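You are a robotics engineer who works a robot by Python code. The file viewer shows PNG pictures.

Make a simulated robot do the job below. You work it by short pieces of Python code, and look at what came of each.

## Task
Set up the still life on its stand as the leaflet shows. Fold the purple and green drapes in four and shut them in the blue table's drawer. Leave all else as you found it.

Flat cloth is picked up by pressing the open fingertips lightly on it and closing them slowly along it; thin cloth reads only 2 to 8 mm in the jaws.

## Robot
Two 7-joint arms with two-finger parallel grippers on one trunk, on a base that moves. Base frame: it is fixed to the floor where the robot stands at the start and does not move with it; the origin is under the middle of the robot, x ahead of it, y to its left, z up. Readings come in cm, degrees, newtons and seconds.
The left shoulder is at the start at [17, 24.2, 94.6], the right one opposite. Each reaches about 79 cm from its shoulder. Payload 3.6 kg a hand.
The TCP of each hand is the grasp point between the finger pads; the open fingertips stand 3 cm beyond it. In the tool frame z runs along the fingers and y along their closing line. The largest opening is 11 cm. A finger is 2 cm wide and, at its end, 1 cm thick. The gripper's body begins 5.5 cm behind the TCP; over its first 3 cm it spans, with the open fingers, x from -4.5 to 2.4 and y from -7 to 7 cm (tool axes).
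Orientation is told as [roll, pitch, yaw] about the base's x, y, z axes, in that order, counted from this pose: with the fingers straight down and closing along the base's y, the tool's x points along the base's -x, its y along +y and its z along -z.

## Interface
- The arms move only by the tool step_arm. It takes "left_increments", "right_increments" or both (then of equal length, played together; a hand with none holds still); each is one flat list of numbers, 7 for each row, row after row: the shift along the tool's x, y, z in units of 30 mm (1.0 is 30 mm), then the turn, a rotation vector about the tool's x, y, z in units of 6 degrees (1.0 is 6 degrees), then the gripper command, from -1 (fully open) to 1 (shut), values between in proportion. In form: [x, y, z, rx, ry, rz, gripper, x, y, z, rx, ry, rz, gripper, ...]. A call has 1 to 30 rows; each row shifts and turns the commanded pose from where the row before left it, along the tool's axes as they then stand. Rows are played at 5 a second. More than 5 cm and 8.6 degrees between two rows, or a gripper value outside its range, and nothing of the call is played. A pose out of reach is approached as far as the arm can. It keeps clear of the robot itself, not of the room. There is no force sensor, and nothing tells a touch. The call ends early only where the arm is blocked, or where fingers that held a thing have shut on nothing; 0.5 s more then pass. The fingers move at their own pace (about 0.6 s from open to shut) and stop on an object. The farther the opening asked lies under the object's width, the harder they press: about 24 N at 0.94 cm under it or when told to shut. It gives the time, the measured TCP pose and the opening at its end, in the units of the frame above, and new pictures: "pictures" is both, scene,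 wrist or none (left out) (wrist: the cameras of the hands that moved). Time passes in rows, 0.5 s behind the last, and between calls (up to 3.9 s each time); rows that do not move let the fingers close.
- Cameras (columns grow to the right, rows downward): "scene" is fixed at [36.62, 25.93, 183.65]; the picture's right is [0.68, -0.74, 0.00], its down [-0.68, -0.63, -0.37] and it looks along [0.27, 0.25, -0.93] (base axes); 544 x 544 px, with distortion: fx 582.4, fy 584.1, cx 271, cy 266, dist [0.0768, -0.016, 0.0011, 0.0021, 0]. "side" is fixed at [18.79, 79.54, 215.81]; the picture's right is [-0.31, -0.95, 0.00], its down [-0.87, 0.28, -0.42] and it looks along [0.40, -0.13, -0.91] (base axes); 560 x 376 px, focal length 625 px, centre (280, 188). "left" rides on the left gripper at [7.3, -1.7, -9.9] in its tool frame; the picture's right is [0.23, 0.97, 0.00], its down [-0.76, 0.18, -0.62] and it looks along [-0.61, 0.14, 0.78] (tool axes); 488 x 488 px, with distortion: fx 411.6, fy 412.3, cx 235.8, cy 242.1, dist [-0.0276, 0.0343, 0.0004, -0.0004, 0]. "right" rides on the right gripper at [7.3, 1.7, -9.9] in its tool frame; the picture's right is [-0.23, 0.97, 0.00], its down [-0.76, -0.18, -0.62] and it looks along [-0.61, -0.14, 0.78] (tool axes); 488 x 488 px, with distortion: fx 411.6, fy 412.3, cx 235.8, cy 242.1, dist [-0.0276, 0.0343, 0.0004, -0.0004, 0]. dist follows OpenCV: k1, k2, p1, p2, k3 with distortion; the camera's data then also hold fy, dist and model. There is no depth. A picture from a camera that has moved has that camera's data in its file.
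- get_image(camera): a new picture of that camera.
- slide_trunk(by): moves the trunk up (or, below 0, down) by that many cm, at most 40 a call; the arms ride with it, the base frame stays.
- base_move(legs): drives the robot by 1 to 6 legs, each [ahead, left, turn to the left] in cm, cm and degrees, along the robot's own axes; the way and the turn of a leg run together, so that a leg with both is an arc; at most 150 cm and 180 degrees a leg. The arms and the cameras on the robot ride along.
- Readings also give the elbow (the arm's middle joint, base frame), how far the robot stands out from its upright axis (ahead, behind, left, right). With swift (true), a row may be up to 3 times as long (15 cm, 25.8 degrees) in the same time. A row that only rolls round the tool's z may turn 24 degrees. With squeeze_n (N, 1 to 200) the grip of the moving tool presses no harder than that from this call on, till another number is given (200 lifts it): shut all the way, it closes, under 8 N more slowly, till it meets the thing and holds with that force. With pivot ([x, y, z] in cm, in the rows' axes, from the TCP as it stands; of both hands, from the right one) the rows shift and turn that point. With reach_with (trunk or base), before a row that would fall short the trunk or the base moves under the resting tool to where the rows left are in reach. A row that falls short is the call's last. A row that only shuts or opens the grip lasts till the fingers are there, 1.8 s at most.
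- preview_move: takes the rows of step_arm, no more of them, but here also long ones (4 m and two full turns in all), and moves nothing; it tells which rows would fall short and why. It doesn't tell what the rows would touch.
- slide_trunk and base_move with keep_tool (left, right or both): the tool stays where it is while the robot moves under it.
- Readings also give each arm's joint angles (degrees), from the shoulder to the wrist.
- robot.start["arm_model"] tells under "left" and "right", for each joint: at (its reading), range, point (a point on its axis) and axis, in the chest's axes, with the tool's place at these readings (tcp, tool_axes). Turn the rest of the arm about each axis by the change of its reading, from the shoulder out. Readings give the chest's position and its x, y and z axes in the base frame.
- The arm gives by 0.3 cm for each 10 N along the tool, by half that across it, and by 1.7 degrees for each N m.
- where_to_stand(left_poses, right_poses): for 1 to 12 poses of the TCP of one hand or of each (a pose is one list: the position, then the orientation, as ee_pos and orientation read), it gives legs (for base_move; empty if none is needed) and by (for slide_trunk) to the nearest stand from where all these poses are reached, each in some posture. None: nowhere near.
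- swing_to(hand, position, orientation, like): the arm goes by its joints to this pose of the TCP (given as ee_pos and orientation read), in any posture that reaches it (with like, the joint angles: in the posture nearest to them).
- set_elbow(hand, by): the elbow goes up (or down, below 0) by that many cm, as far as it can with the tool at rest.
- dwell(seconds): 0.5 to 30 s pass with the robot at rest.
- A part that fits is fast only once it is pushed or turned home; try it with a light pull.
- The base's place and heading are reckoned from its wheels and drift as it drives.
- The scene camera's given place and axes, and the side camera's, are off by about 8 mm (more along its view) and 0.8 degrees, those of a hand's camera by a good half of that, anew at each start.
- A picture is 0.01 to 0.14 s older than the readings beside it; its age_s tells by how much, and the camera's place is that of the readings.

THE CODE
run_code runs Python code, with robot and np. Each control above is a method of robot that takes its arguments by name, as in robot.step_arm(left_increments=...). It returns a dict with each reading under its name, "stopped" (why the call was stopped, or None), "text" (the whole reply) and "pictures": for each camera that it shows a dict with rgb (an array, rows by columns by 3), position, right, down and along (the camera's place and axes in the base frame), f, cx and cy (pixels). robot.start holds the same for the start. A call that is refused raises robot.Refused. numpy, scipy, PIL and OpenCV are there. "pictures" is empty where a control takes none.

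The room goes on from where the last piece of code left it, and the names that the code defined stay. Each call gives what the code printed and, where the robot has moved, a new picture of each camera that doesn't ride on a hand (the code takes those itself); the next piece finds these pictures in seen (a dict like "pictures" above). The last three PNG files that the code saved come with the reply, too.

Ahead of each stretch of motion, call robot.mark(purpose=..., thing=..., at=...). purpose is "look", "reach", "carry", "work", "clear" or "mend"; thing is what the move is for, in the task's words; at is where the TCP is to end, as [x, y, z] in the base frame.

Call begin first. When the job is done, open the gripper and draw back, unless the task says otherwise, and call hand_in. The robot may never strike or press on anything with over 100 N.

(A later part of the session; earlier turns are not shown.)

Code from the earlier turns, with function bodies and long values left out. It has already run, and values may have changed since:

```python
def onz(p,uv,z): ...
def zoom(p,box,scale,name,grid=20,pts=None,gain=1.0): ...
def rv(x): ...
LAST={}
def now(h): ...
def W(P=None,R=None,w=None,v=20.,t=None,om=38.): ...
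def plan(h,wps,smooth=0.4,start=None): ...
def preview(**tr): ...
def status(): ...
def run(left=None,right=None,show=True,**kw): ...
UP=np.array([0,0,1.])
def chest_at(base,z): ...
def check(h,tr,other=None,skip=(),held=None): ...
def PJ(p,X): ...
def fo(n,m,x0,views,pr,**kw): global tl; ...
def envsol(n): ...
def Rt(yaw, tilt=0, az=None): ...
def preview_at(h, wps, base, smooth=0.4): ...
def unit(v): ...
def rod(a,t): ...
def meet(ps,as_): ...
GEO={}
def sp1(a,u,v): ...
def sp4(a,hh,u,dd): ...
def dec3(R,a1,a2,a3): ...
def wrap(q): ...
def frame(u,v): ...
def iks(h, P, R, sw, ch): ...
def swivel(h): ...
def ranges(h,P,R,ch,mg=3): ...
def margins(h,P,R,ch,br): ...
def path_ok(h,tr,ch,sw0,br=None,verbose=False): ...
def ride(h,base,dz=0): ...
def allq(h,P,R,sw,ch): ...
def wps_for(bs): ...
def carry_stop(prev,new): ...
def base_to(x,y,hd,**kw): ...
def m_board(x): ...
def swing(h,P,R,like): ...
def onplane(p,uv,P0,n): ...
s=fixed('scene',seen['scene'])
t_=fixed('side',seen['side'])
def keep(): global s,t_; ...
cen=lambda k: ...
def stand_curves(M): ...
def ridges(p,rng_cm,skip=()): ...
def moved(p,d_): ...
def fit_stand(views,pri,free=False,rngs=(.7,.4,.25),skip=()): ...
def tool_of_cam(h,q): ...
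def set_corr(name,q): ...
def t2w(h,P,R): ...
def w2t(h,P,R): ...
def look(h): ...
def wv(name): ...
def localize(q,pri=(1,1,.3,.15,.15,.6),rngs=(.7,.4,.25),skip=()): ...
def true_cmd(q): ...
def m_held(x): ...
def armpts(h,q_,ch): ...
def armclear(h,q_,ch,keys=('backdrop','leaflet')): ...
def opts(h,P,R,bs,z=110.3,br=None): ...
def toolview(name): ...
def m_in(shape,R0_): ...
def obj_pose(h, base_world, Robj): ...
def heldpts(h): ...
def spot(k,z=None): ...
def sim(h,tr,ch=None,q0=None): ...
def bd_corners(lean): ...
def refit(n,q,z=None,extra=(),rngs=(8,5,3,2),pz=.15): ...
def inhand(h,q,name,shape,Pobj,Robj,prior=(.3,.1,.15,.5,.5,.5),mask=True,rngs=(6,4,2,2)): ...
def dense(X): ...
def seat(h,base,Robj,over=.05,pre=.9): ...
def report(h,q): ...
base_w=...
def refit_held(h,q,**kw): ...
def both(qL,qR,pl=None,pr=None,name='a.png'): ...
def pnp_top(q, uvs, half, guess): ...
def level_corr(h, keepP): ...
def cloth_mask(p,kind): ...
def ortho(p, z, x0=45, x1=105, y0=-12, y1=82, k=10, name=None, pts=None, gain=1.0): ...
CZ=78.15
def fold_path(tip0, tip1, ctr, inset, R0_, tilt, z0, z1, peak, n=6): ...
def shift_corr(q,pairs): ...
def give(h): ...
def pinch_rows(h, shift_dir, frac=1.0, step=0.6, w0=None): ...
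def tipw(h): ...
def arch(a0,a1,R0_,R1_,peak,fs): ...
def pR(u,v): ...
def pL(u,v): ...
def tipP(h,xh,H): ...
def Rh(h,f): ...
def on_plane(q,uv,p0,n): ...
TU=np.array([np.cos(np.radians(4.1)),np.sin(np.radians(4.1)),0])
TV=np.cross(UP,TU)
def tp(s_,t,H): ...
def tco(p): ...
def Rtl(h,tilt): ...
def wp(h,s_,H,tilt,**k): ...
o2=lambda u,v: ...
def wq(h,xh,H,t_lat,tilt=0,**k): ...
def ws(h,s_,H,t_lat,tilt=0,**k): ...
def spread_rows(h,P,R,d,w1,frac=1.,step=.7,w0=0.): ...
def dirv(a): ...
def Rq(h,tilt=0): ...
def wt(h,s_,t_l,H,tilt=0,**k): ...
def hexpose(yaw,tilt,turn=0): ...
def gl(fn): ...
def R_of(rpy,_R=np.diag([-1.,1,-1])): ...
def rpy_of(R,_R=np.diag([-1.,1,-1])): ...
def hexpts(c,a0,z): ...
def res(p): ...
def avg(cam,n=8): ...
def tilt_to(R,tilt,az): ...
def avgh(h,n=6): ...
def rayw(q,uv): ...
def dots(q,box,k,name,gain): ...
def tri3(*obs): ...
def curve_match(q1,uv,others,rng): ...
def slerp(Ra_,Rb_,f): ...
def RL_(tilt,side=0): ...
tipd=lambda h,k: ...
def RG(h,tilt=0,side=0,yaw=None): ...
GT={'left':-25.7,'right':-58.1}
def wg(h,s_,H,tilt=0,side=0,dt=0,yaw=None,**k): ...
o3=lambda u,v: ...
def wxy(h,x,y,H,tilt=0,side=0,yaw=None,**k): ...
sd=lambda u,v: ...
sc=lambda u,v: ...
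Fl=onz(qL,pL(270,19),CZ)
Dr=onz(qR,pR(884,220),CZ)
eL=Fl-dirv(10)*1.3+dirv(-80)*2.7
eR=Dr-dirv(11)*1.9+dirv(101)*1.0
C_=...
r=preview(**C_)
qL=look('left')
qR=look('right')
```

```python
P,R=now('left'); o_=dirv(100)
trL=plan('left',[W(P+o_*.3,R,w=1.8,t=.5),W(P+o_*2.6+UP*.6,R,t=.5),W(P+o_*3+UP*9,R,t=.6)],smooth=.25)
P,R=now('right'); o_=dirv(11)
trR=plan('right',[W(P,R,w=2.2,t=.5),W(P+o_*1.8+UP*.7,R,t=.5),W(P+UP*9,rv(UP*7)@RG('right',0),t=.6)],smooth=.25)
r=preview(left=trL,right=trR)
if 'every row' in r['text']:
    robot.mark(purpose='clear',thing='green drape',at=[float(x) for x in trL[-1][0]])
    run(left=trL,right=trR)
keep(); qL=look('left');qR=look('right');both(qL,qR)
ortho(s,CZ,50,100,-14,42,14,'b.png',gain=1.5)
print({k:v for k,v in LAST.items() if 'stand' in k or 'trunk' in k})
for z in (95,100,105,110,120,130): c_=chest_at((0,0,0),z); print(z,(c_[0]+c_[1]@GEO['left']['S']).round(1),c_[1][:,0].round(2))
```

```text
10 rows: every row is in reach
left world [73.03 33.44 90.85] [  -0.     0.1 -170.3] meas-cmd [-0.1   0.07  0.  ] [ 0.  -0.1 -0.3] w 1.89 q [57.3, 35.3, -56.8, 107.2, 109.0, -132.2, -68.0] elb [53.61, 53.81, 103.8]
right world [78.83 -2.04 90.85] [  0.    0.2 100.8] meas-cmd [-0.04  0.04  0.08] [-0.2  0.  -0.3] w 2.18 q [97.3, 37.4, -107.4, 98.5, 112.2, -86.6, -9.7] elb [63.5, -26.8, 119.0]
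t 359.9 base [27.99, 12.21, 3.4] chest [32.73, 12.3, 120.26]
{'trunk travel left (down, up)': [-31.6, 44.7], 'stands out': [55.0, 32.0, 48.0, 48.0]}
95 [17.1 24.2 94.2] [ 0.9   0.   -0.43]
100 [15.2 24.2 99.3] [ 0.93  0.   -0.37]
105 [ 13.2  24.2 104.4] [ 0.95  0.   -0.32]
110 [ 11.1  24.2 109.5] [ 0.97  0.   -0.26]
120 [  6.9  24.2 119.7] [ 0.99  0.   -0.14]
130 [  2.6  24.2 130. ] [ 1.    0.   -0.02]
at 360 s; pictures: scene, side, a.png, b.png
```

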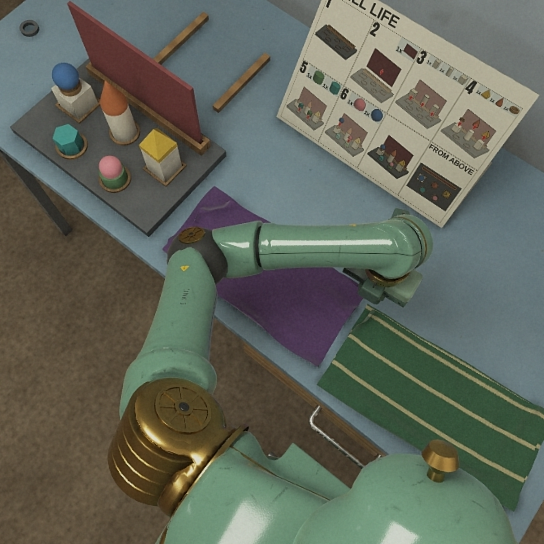

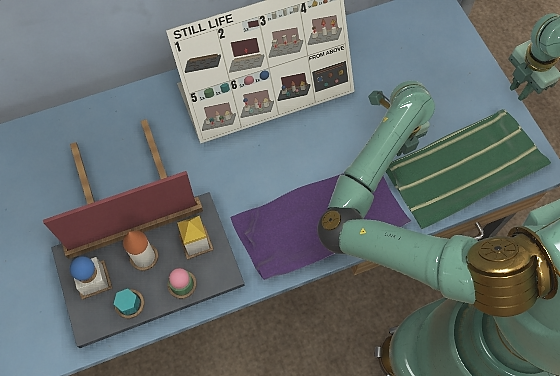

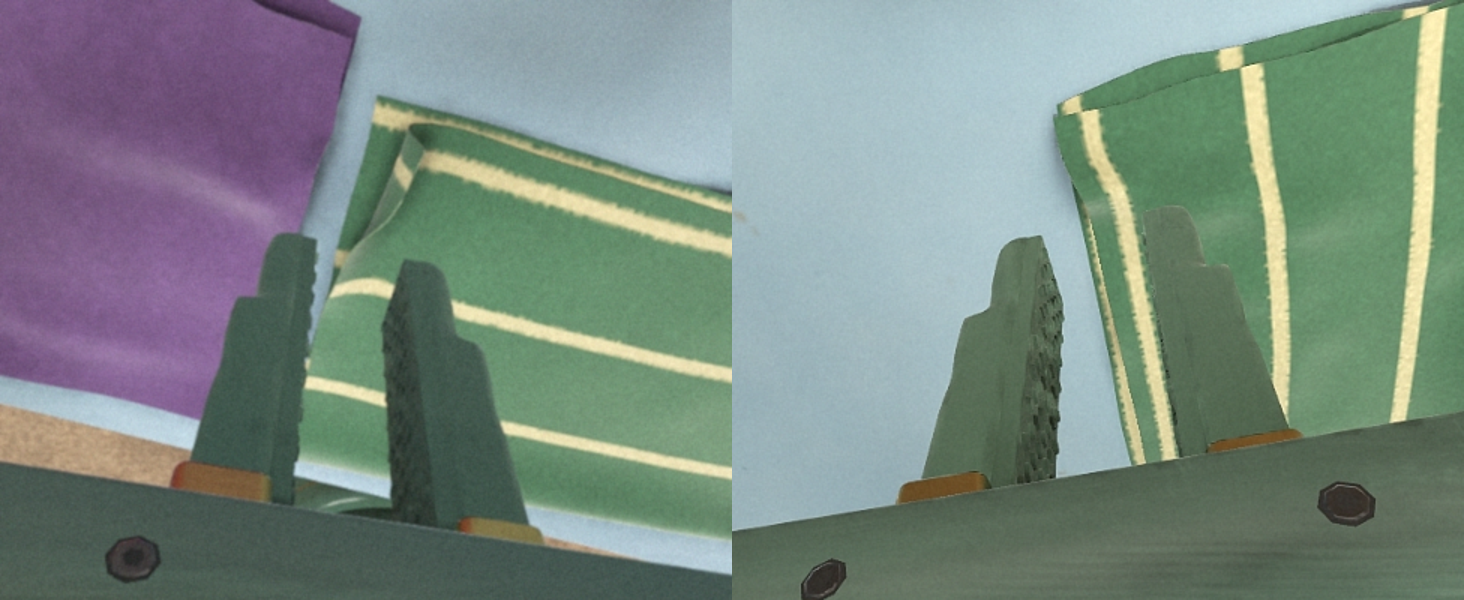

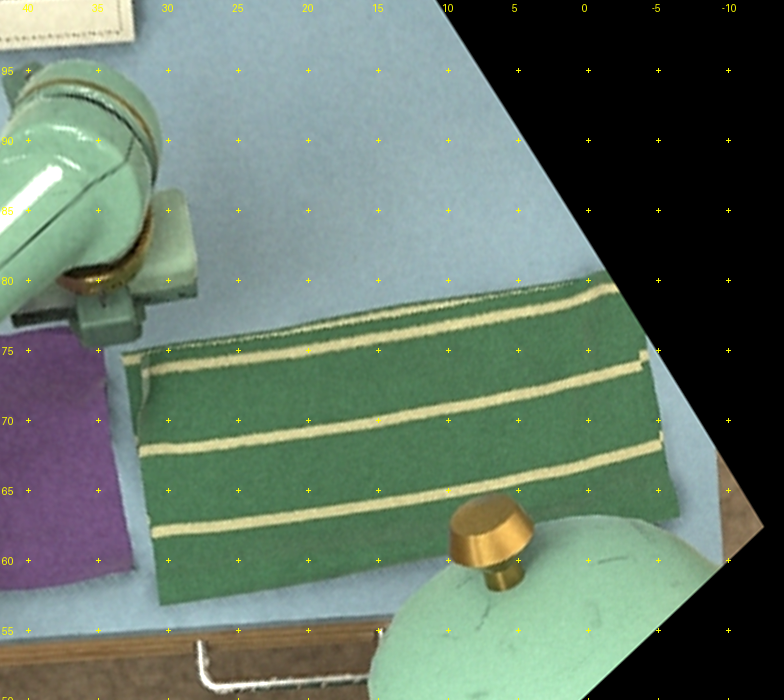

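```python
HB=np.array([51.9,18.,69.8])
for b in ((9,42,4.1),):
    Rr=RG('right',30); print('handle',opts('right',HB-1.5*Rr[:,2],Rr,b,120))
    for tl_ in (30,10): Rr=RG('right',tl_); print('pulled',opts('right',HB-TU*27-1.5*Rr[:,2],Rr,b,120))
    Rl=RG('left',16,0,-176); print('far',opts('left',np.array([73.6,53,78.1])-3*Rl[:,2],Rl,b,120))
    Rr=rv(-TV*16)@R_of([0,0,4.1]); print('near',opts('right',np.array([59.2,52,78.1])-3*Rr[:,2],Rr,b,120))
    for s_,z in ((-3,85),(-19,67.5)):
        for h,t in (('left',-13),('right',-27.5)):
            R=Rq(h,0); p=tp(s_,t,z-CZ); print(h,p.round(),opts(h,p-3*R[:,2],R,b,120))
robot.mark(purpose='reach',thing="blue table's drawer",at=[float(x) for x in HB])
r=base_w(9.5,42.5,4.3); print(r['stopped'] if r else r); status()
keep(); qL=look('left');qR=look('right');both(qL,qR)
```

```text
handle L=40.2 | -10: m36 c54 (26,-64,-3) | 10: m36 c54 (24,-61,16) | 30: m18 c54 (21,-58,36) | 50: - | 70: -
pulled L=32.4 | -10: - | 10: - | 30: m10 c80 (35,-42,-111) | 50: m8 c80 (14,-36,-80) | 70: m9 c80 (-6,-38,-45)
pulled L=30.1 | -10: m12 c74 (23,-75,-27) | 10: m2 c74 (20,-75,-6) | 30: m12 c74 (18,-75,14) | 50: m12 c74 (17,-77,35) | 70: -
far L=58.9 | -10: m22 c24 (82,-72,-117) | 10: m22 c24 (98,-65,-117) | 30: m19 c24 (114,-57,-120) | 50: m3 c24 (133,-50,-125) | 70: -
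near L=52.7 | -10: m20 c32 (78,-87,105) | 10: m17 c32 (87,-75,106) | 30: m12 c32 (96,-61,106) | 50: m4 c32 (108,-47,102) | 70: -
left [52. 39. 85.] L=48.2 | -10: m24 c31 (104,-103,26) | 10: m22 c32 (110,-85,21) | 30: m17 c36 (119,-68,14) | 50: m9 c41 (132,-52,3) | 70: -
right [53. 25. 85.] L=37.8 | -10: m30 c49 (102,-107,8) | 10: m30 c49 (102,-85,4) | 30: m14 c49 (103,-64,0) | 50: - | 70: -
left [36. 38. 68.] L=46.9 | -10: m20 c34 (77,-82,40) | 10: m12 c34 (81,-67,43) | 30: m3 c37 (86,-51,45) | 50: - | 70: -
right [37. 24. 68.] L=36.1 | -10: m26 c58 (59,-85,11) | 10: m26 c58 (57,-72,22) | 30: m6 c58 (53,-59,35) | 50: - | 70: -
None
left world [53.26 62.69 90.88] [   0.     0.  -170.4] meas-cmd [0. 0. 0.] [0. 0. 0.] w 1.89 q [57.4, 35.2, -56.8, 107.0, 109.1, -132.2, -68.1] elb [34.41, 83.5, 103.81]
right world [59.04 27.28 90.79] [  0.1   0.2 100.7] meas-cmd [0. 0. 0.] [0. 0. 0.] w 2.18 q [97.3, 37.3, -107.4, 98.3, 112.3, -86.6, -9.8] elb [44.2, 2.89, 118.91]
t 362.7 base [8.61, 41.58, 3.3] chest [13.42, 41.95, 120.25]
at 363 s; pictures: scene, side, a.png
```

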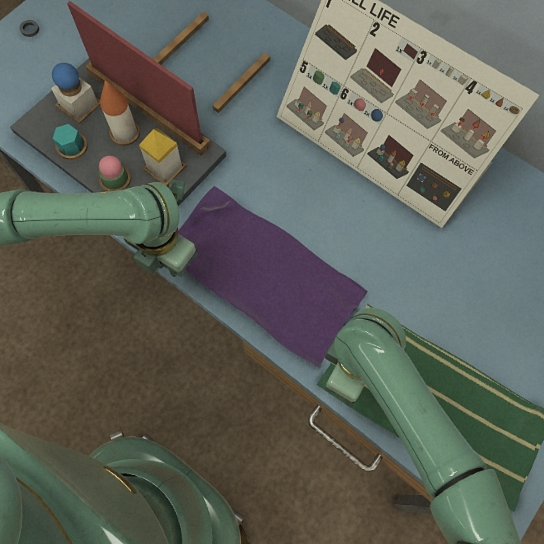

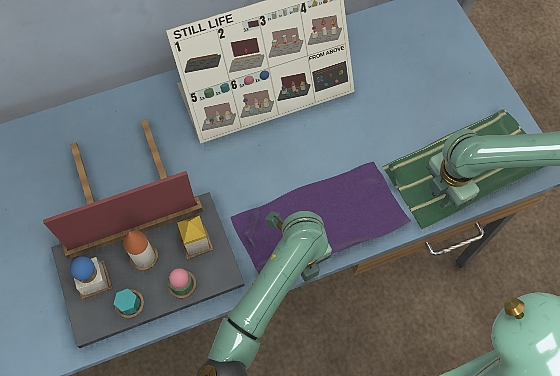

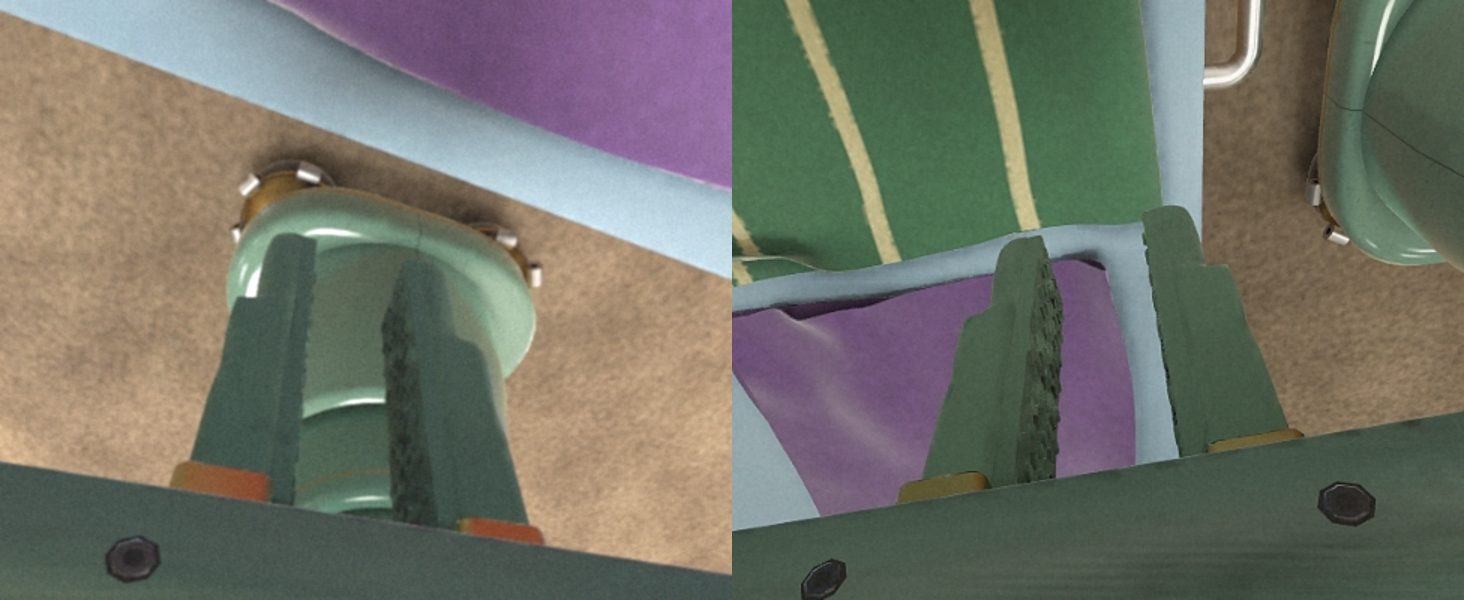

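```python
qR_a=qR
HB=np.array([52.0,19.,69.8]); Rh_=RG('right',30)
Ph=HB-1.3*Rh_[:,2]
trR=plan('right',[W(np.array([50,22,87.]),RG('right',18),w=3.2),W(Ph-Rh_[:,2]*7,Rh_)],smooth=.5)
r=preview(right=trR); check('right',trR); o=sim('right',trR)
tr2=plan('right',[W(Ph,Rh_),W(HB-TU*14-1.3*RG('right',18)[:,2],RG('right',18)),W(HB-TU*27-1.3*RG('right',5)[:,2],RG('right',5))],start=trR[-1]); o=sim('right',tr2,q0=o[-1][0])
r2=preview(right=trR+tr2)
if 'every row' in r['text']:
    robot.mark(purpose='reach',thing="blue table's drawer",at=[float(x) for x in Ph])
    run(right=trR)
keep(); qR=look('right'); zoom(qR,(0,0,488,400),2.2,'a.png',grid=20,gain=1.3,pts=PJ(qR,np.array([HB+TV*k for k in range(-4,9,2)])))
zoom(qR_a,(280,0,400,100),6,'b.png',grid=10,gain=1.1,pts=PJ(qR_a,np.array([HB+TV*k for k in range(-4,9,2)])))
```

```text
8 rows: every row is in reach
right 8 rows; least clearance: [(-4.9, 'table', 7), (37.1, 'leaflet', 0), (45.0, 'stand', 0), (47.4, 'pyr', 0), (56.7, 'box', 5)]
right min-norm sim: end [  71.   58. -119.  124.   28.  -71.   31.] elbow [ 34.27  -6.14 110.19] arm clearance [46. 48. 52. 56. 57. 58. 59. 59.] err 0.01
right min-norm sim: end [  52.   59. -129.  131.   27.  -77.   39.] elbow [ 29.7   -6.84 105.81] arm clearance [58. 57. 56. 58. 60. 63. 66. 68. 70. 72. 73.] err 0.01
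19 rows: every row is in reach
left world [53.22 62.72 90.9 ] [   0.     0.  -170.4] meas-cmd [-0.04  0.03  0.02] [0. 0. 0.] w 1.89 q [57.4, 35.2, -56.8, 107.0, 109.1, -132.3, -68.1] elb [34.41, 83.5, 103.81]
right world [47.89 18.7  77.1 ] [-30.    0.1  94.1] meas-cmd [0.03 0.   0.11] [-0.1 -0.1  0. ] w 3.11 q [68.9, 58.6, -116.7, 123.8, 28.8, -71.8, 29.2] elb [33.68, -6.32, 109.99]
t 365.4 base [8.61, 41.58, 3.3] chest [13.36, 42.02, 120.23]
at 365 s; pictures: scene, side, a.png, b.png
```

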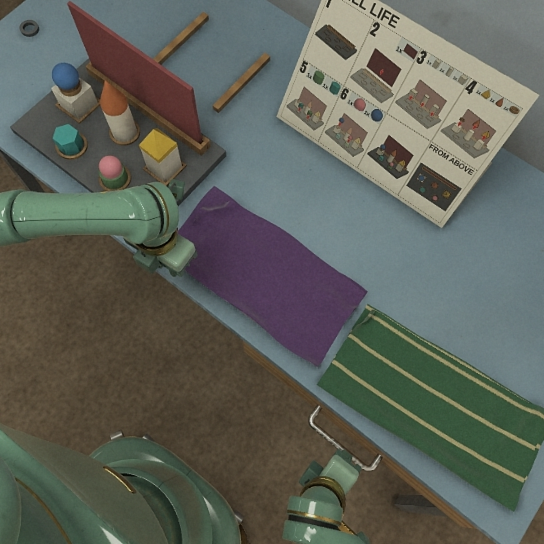

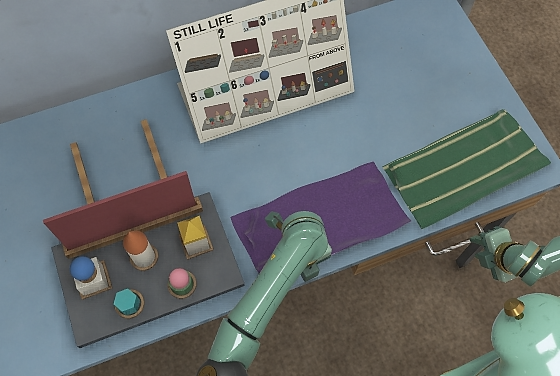

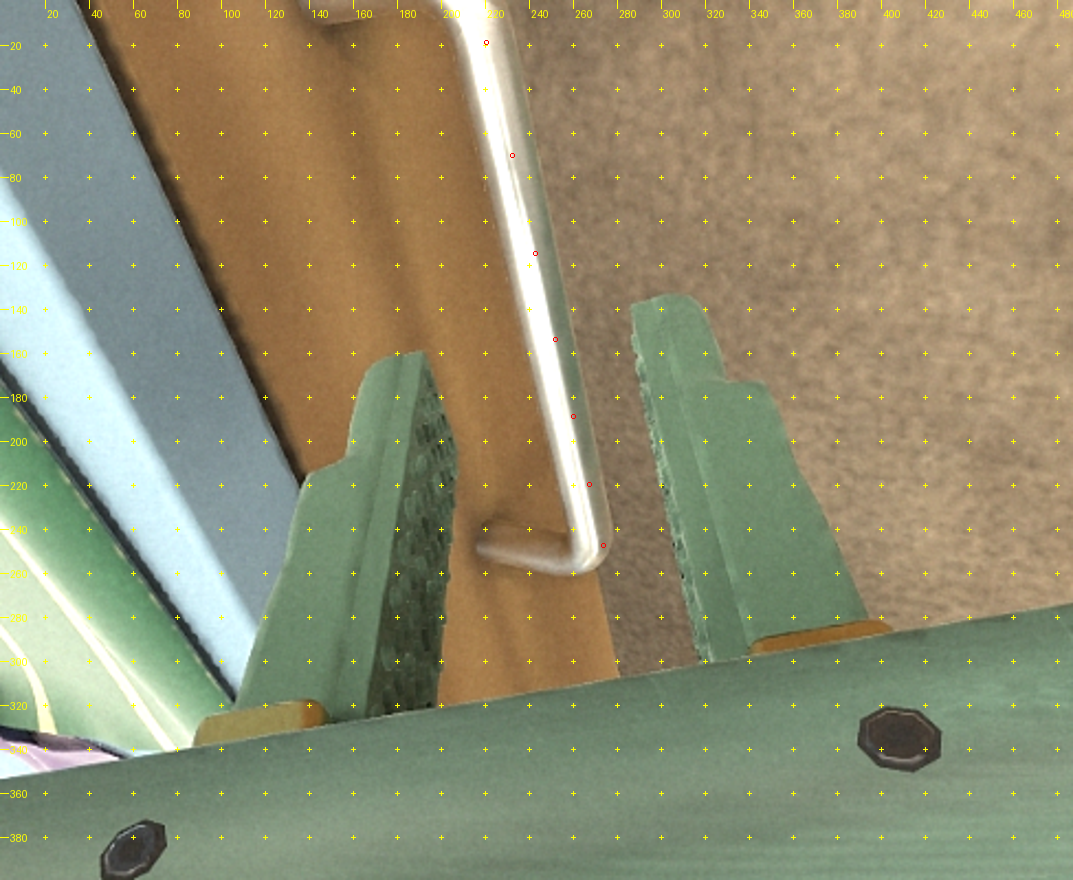

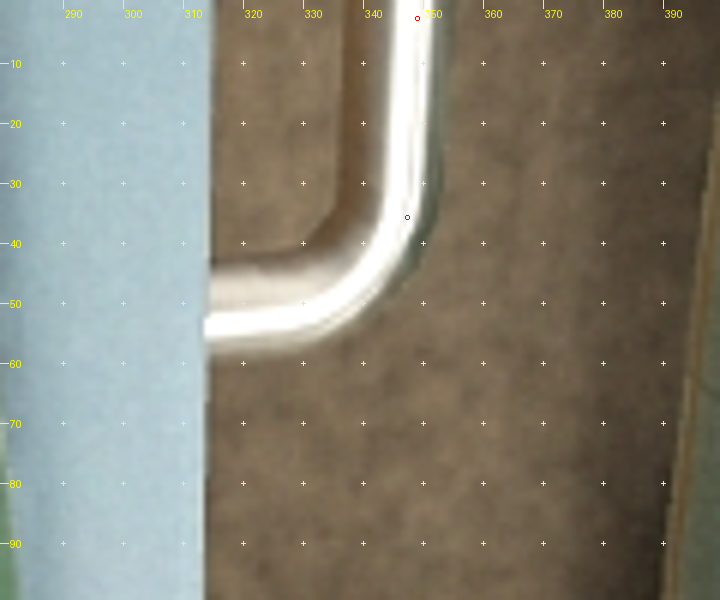

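```python
status()
print(HB,Ph,Rh_)
```

```text
left world [53.22 62.72 90.9 ] [   0.     0.  -170.4] meas-cmd [-0.04  0.03  0.02] [0. 0. 0.] w 1.89 q [57.4, 35.2, -56.8, 107.0, 109.1, -132.3, -68.1] elb [34.41, 83.5, 103.81]
right world [47.89 18.7  77.1 ] [-30.    0.1  94.1] meas-cmd [0.03 0.   0.11] [-0.1 -0.1  0. ] w 3.11 q [68.9, 58.6, -116.7, 123.8, 28.8, -71.8, 29.2] elb [33.68, -6.32, 109.99]
t 365.4 base [8.61, 41.58, 3.3] chest [13.36, 42.02, 120.23]
[52.  19.  69.8] [51.35 18.95 70.93] [[ 0.07 -0.86  0.5 ]
 [-1.   -0.06  0.04]
 [ 0.   -0.5  -0.87]]
at 365 s; pictures: none, as the robot has not moved
```

```python
keep()
q=look('right')
bar=np.array([HB+np.array([0.2,0,0])+TV*k for k in np.linspace(-7,7,8)])
zoom(q,(0,0,488,488),1.8,'a.png',grid=0,pts=PJ(q,bar))
zoom(s,(0,0,544,544),1.7,'b.png',grid=0)
zoom(t_,(0,0,560,376),1.7,'c.png',grid=0)
```

```text
at 365 s; pictures: a.png, b.png, c.png
```

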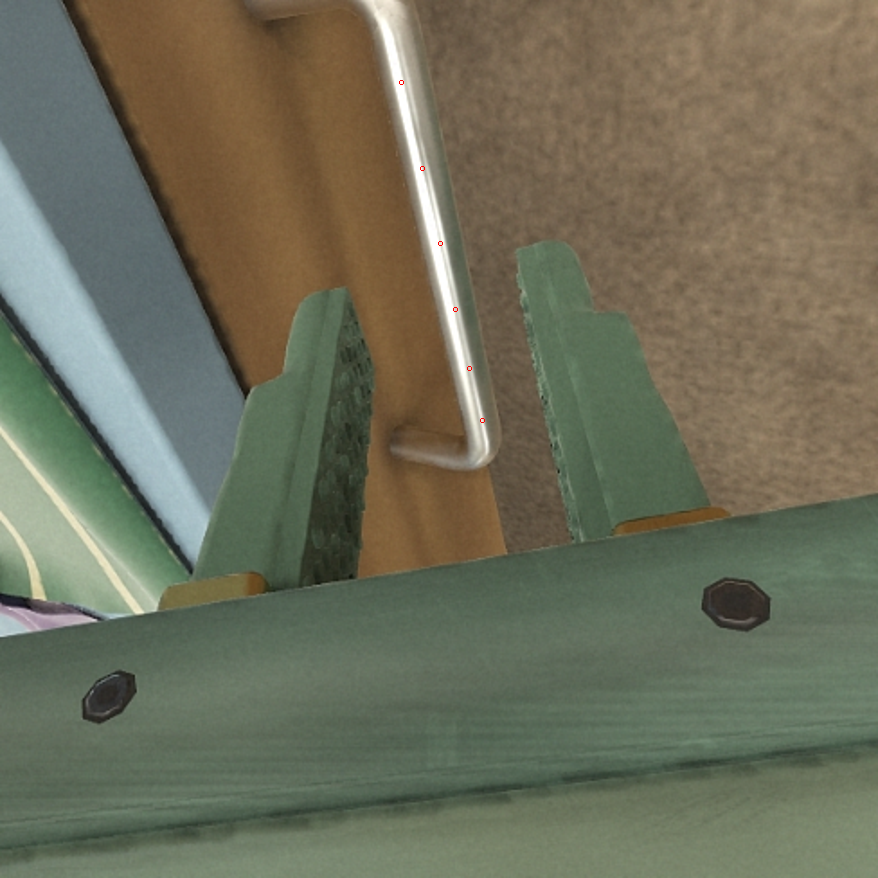

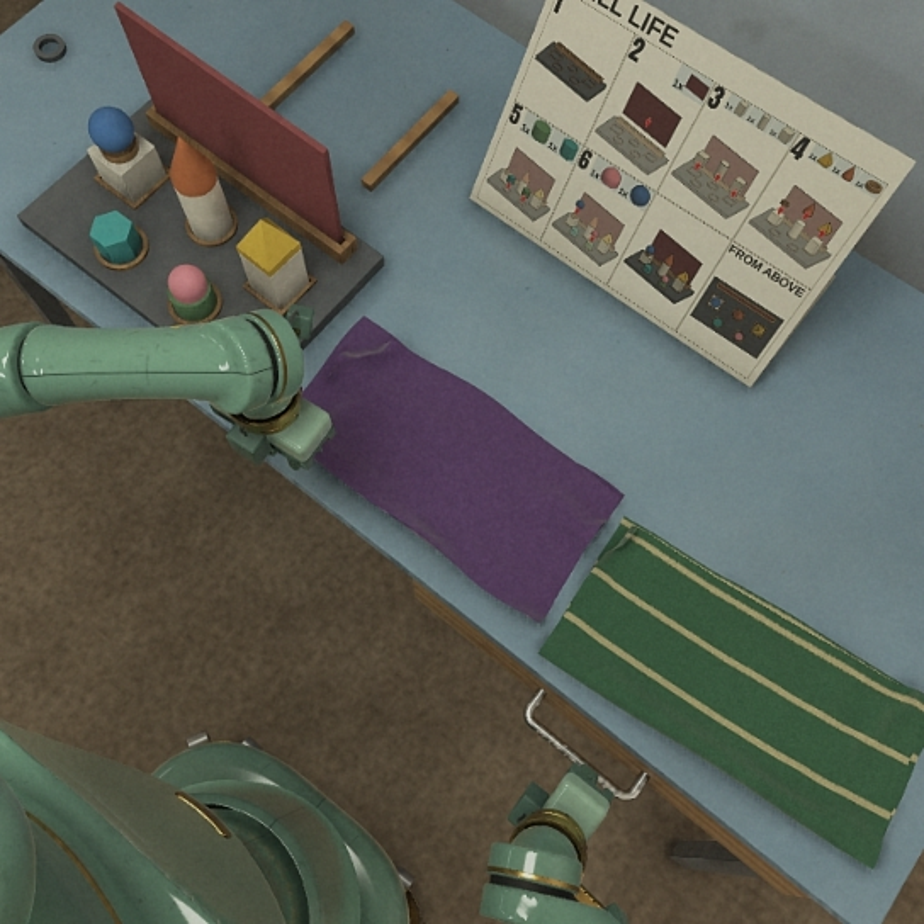

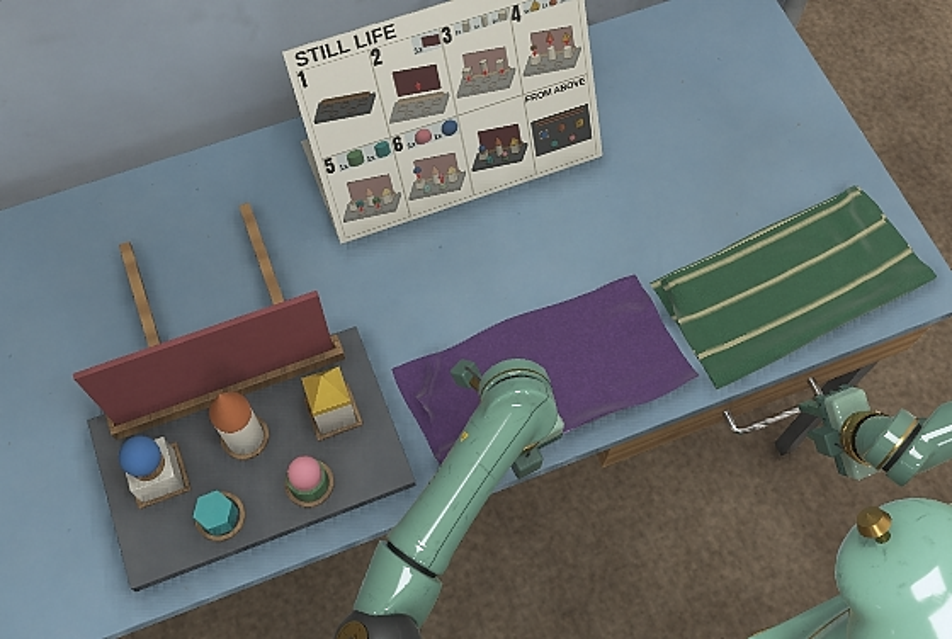

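```python
HB=HB+np.array([0.2,0,0]); Ph=HB-1.3*Rh_[:,2]
robot.mark(purpose='reach',thing="the blue table's drawer handle",at=[float(v) for v in Ph])
tr=plan('right',[W(Ph,Rh_,3.1,v=12)])
ok=run(right=tr,show=False)
g,q=give('right'); print('give',g.round(2))
zoom(q,(0,0,488,488),1.8,'a.png',grid=0,pts=PJ(q,bar))
status()
```

```text
give [0.03 0.06 0.11]
left world [53.22 62.72 90.9 ] [   0.     0.  -170.4] meas-cmd [-0.04  0.04  0.02] [0. 0. 0.] w 1.89 q [57.5, 35.3, -56.9, 107.1, 109.2, -132.3, -68.0] elb [34.41, 83.5, 103.81]
right world [51.65 19.02 71.04] [-30.    0.1  94.1] meas-cmd [0.1  0.06 0.11] [-0.1 -0.1  0. ] w 3.11 q [66.0, 50.0, -117.2, 106.9, 24.7, -61.0, 28.5] elb [36.09, -3.1, 107.2]
t 366.9 base [8.61, 41.58, 3.3] chest [13.39, 42.02, 120.18]
at 367 s; pictures: scene, side, a.png
```

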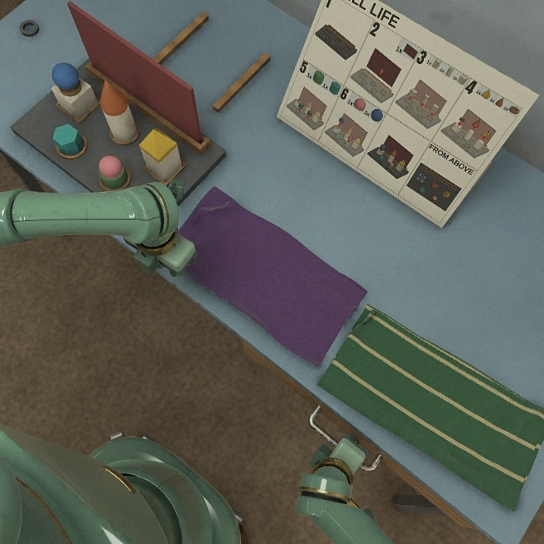

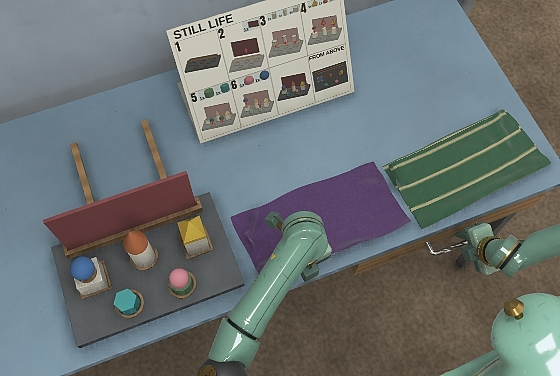

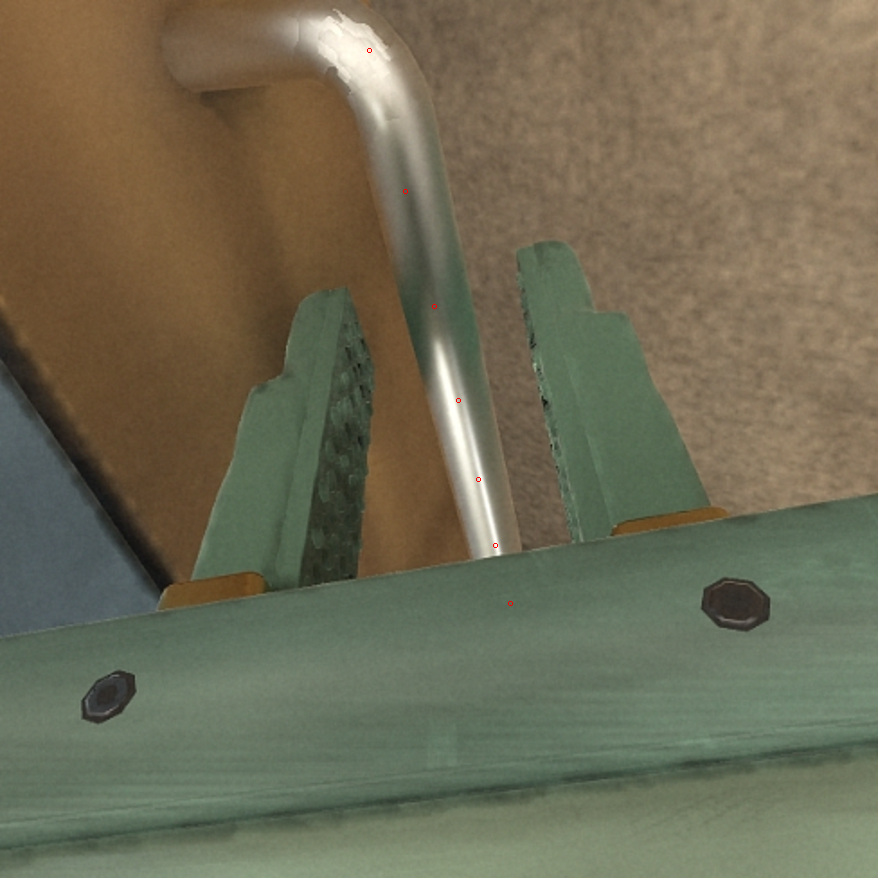

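```python
robot.mark(purpose='work',thing="the blue table's drawer (pull open)",at=[float(v) for v in Ph-24*TU])
def hb(d,tilt,**k):
    R=RG('right',tilt); return W(HB-d*TU-1.3*R[:,2],R,**k)
tr=plan('right',[W(None,None,0.0,t=0.6),W(None,None,0.0,t=0.3)],smooth=0.2)
ok=run(right=tr,show=False,squeeze_n=200)
g,q=give('right'); print('give',g.round(2),LAST['right_width'])
if 0.7<LAST['right_width']<1.6:
    tr=plan('right',[hb(1.5,29,t=0.5)],smooth=0.2)
    ok=run(right=tr,show=False)
    g,q=give('right'); print('give',g.round(2),LAST['right_width'])
zoom(q,(0,0,488,488),1.8,'a.png',grid=0)
status()
```

```text
give [ 0.   -0.01  0.13] 1.18
give [0.31 0.03 0.12] 1.18
left world [53.26 62.74 90.88] [   0.     0.  -170.4] meas-cmd [0.   0.05 0.  ] [0. 0. 0.] w 1.89 q [57.5, 35.3, -56.9, 107.1, 109.2, -132.3, -68.0] elb [34.41, 83.5, 103.81]
right world [50.42 18.87 71.05] [-29.7  -0.3  93.9] meas-cmd [0.35 0.02 0.12] [ 0.3 -0.7 -0.2] w 1.18 q [64.8, 51.2, -117.0, 108.8, 23.5, -61.9, 29.5] elb [35.4, -3.59, 107.09]
t 370.2 base [8.62, 41.58, 3.3] chest [13.42, 42.01, 120.17]
at 370 s; pictures: scene, side, a.png
```

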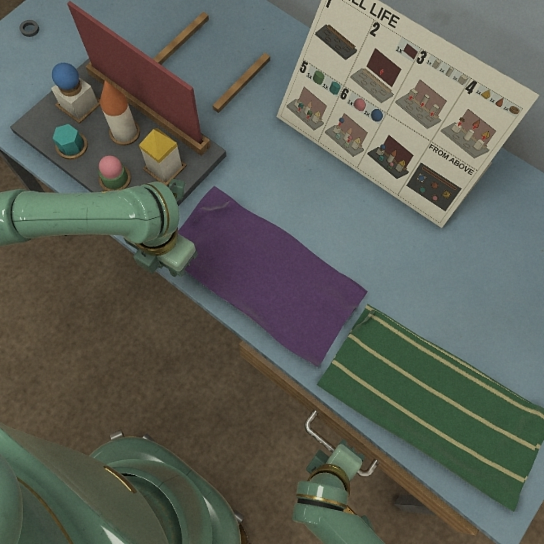

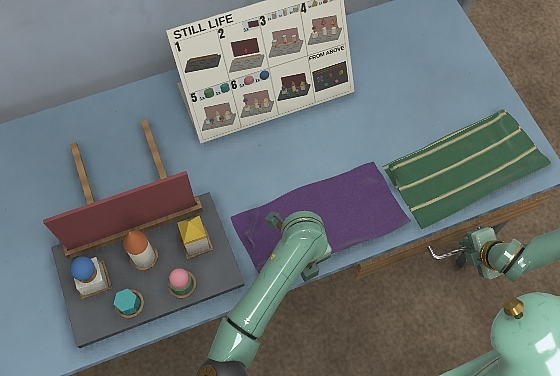

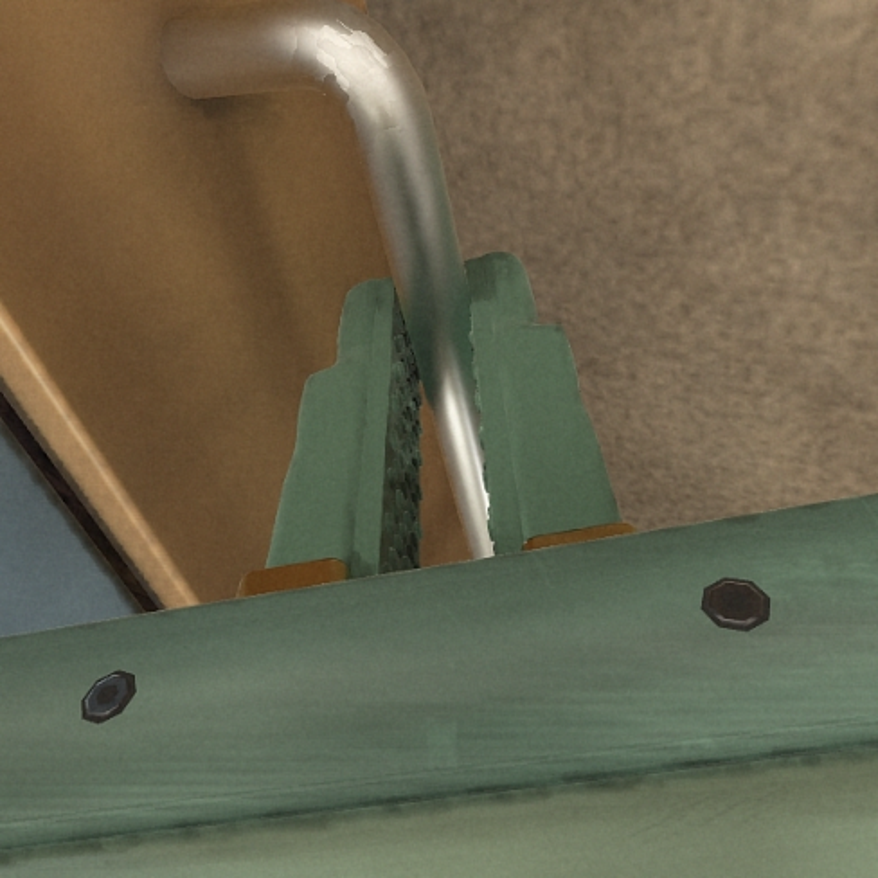

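```python
tr=plan('right',[hb(8,23,v=10),hb(14,18,v=10),hb(18,14,v=7)],smooth=0.4)
r=preview(right=tr)
if 'every row' in r['text']:
    ok=run(right=tr,show=False)
g,q=give('right'); print('give',g.round(2),LAST['right_width'])
keep()
zoom(q,(0,0,488,488),1.5,'a.png',grid=0)
zoom(s,(150,250,544,544),2.4,'b.png',grid=20,gain=1.3)
zoom(t_,(280,130,560,376),3,'c.png',grid=20,gain=1.3)
status()
```

```text
11 rows: every row is in reach
give [0.32 0.34 0.24] 1.18
left world [53.21 62.76 90.85] [   0.     0.  -170.4] meas-cmd [-0.05  0.08 -0.03] [0. 0. 0.] w 1.89 q [57.5, 35.3, -56.9, 107.1, 109.2, -132.3, -68.0] elb [34.41, 83.5, 103.81]
right world [34.31 18.02 71.27] [-14.5  -0.7  94.1] meas-cmd [0.38 0.32 0.21] [ 0.7 -0.5 -0.1] w 1.18 q [58.0, 58.1, -123.7, 126.5, 26.8, -72.6, 34.6] elb [31.41, -6.4, 106.9]
t 372.9 base [8.61, 41.58, 3.3] chest [13.39, 42.06, 120.18]
at 373 s; pictures: scene, side, a.png, b.png, c.png
```

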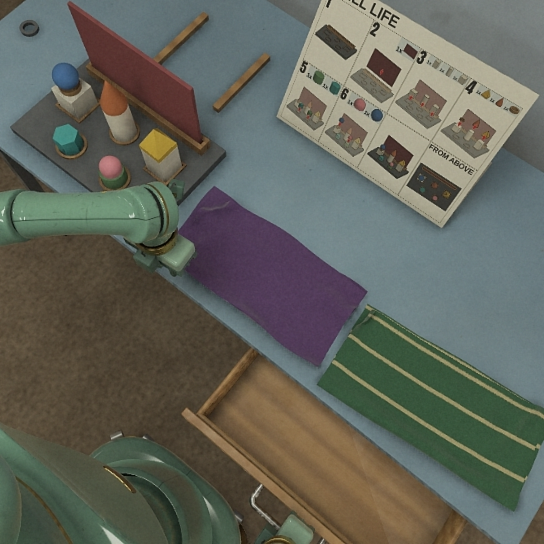

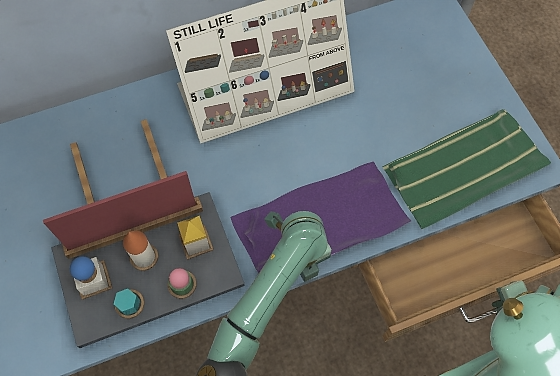

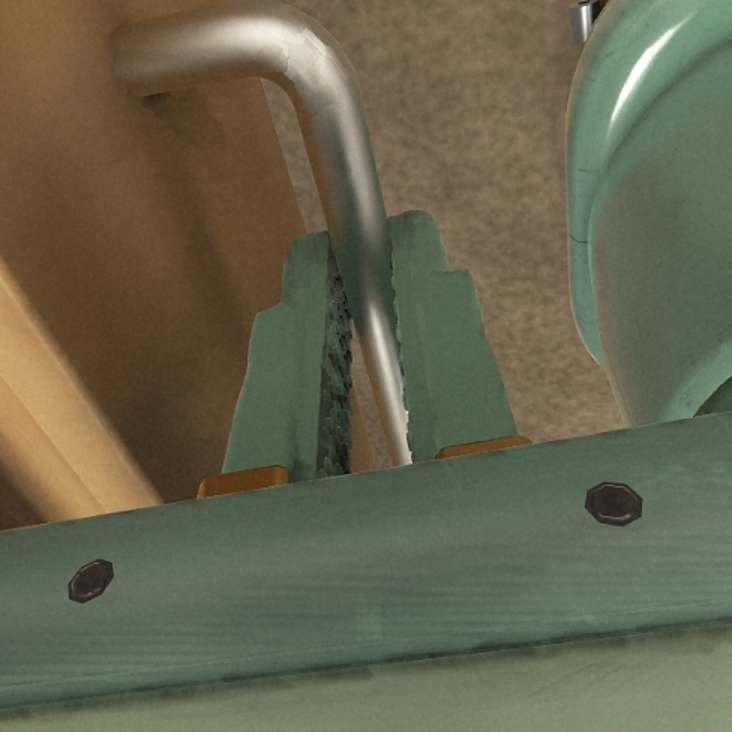

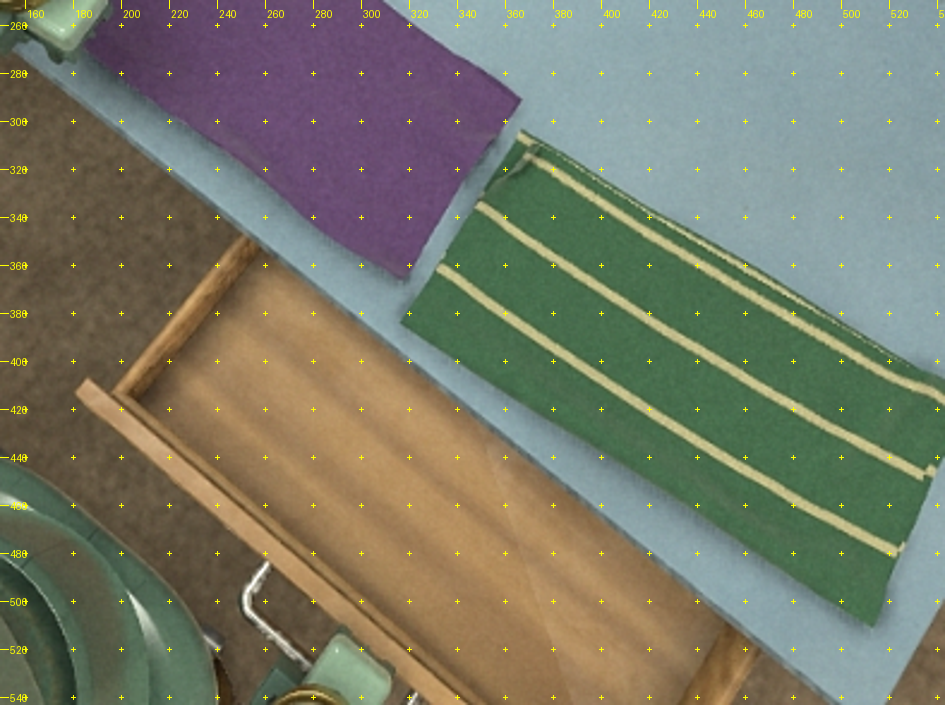

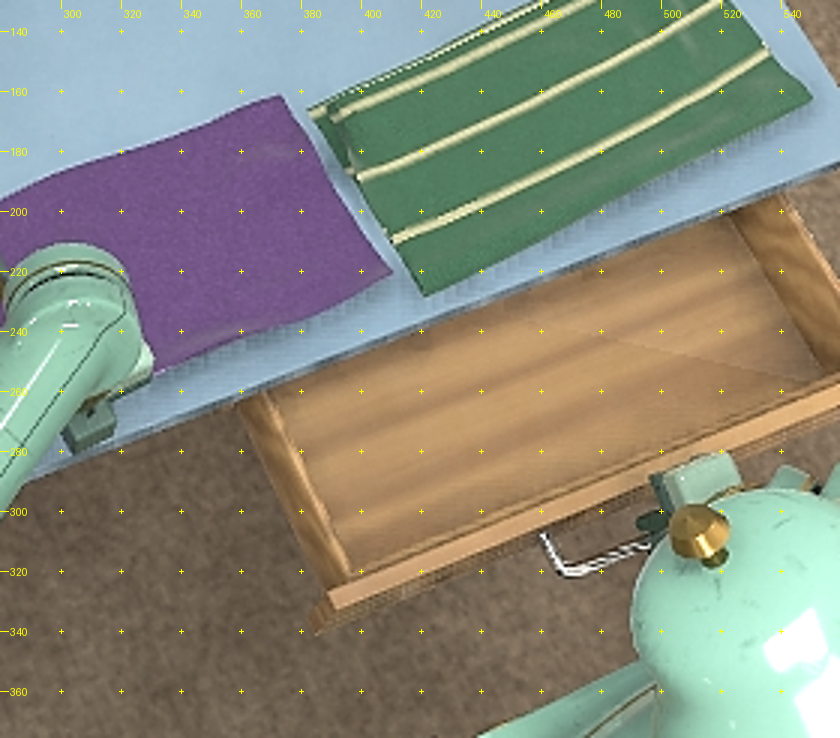

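```python
sA=avg('scene'); tA=avg('side')
zoom(sA,(170,330,290,450),8,'a.png',grid=10,gain=1.5)
zoom(tA,(345,245,425,350),9,'b.png',grid=10,gain=1.3)
zoom(tA,(495,175,560,280),9,'c.png',grid=10,gain=1.3)
```

```text
at 373 s; pictures: a.png, b.png, c.png
```

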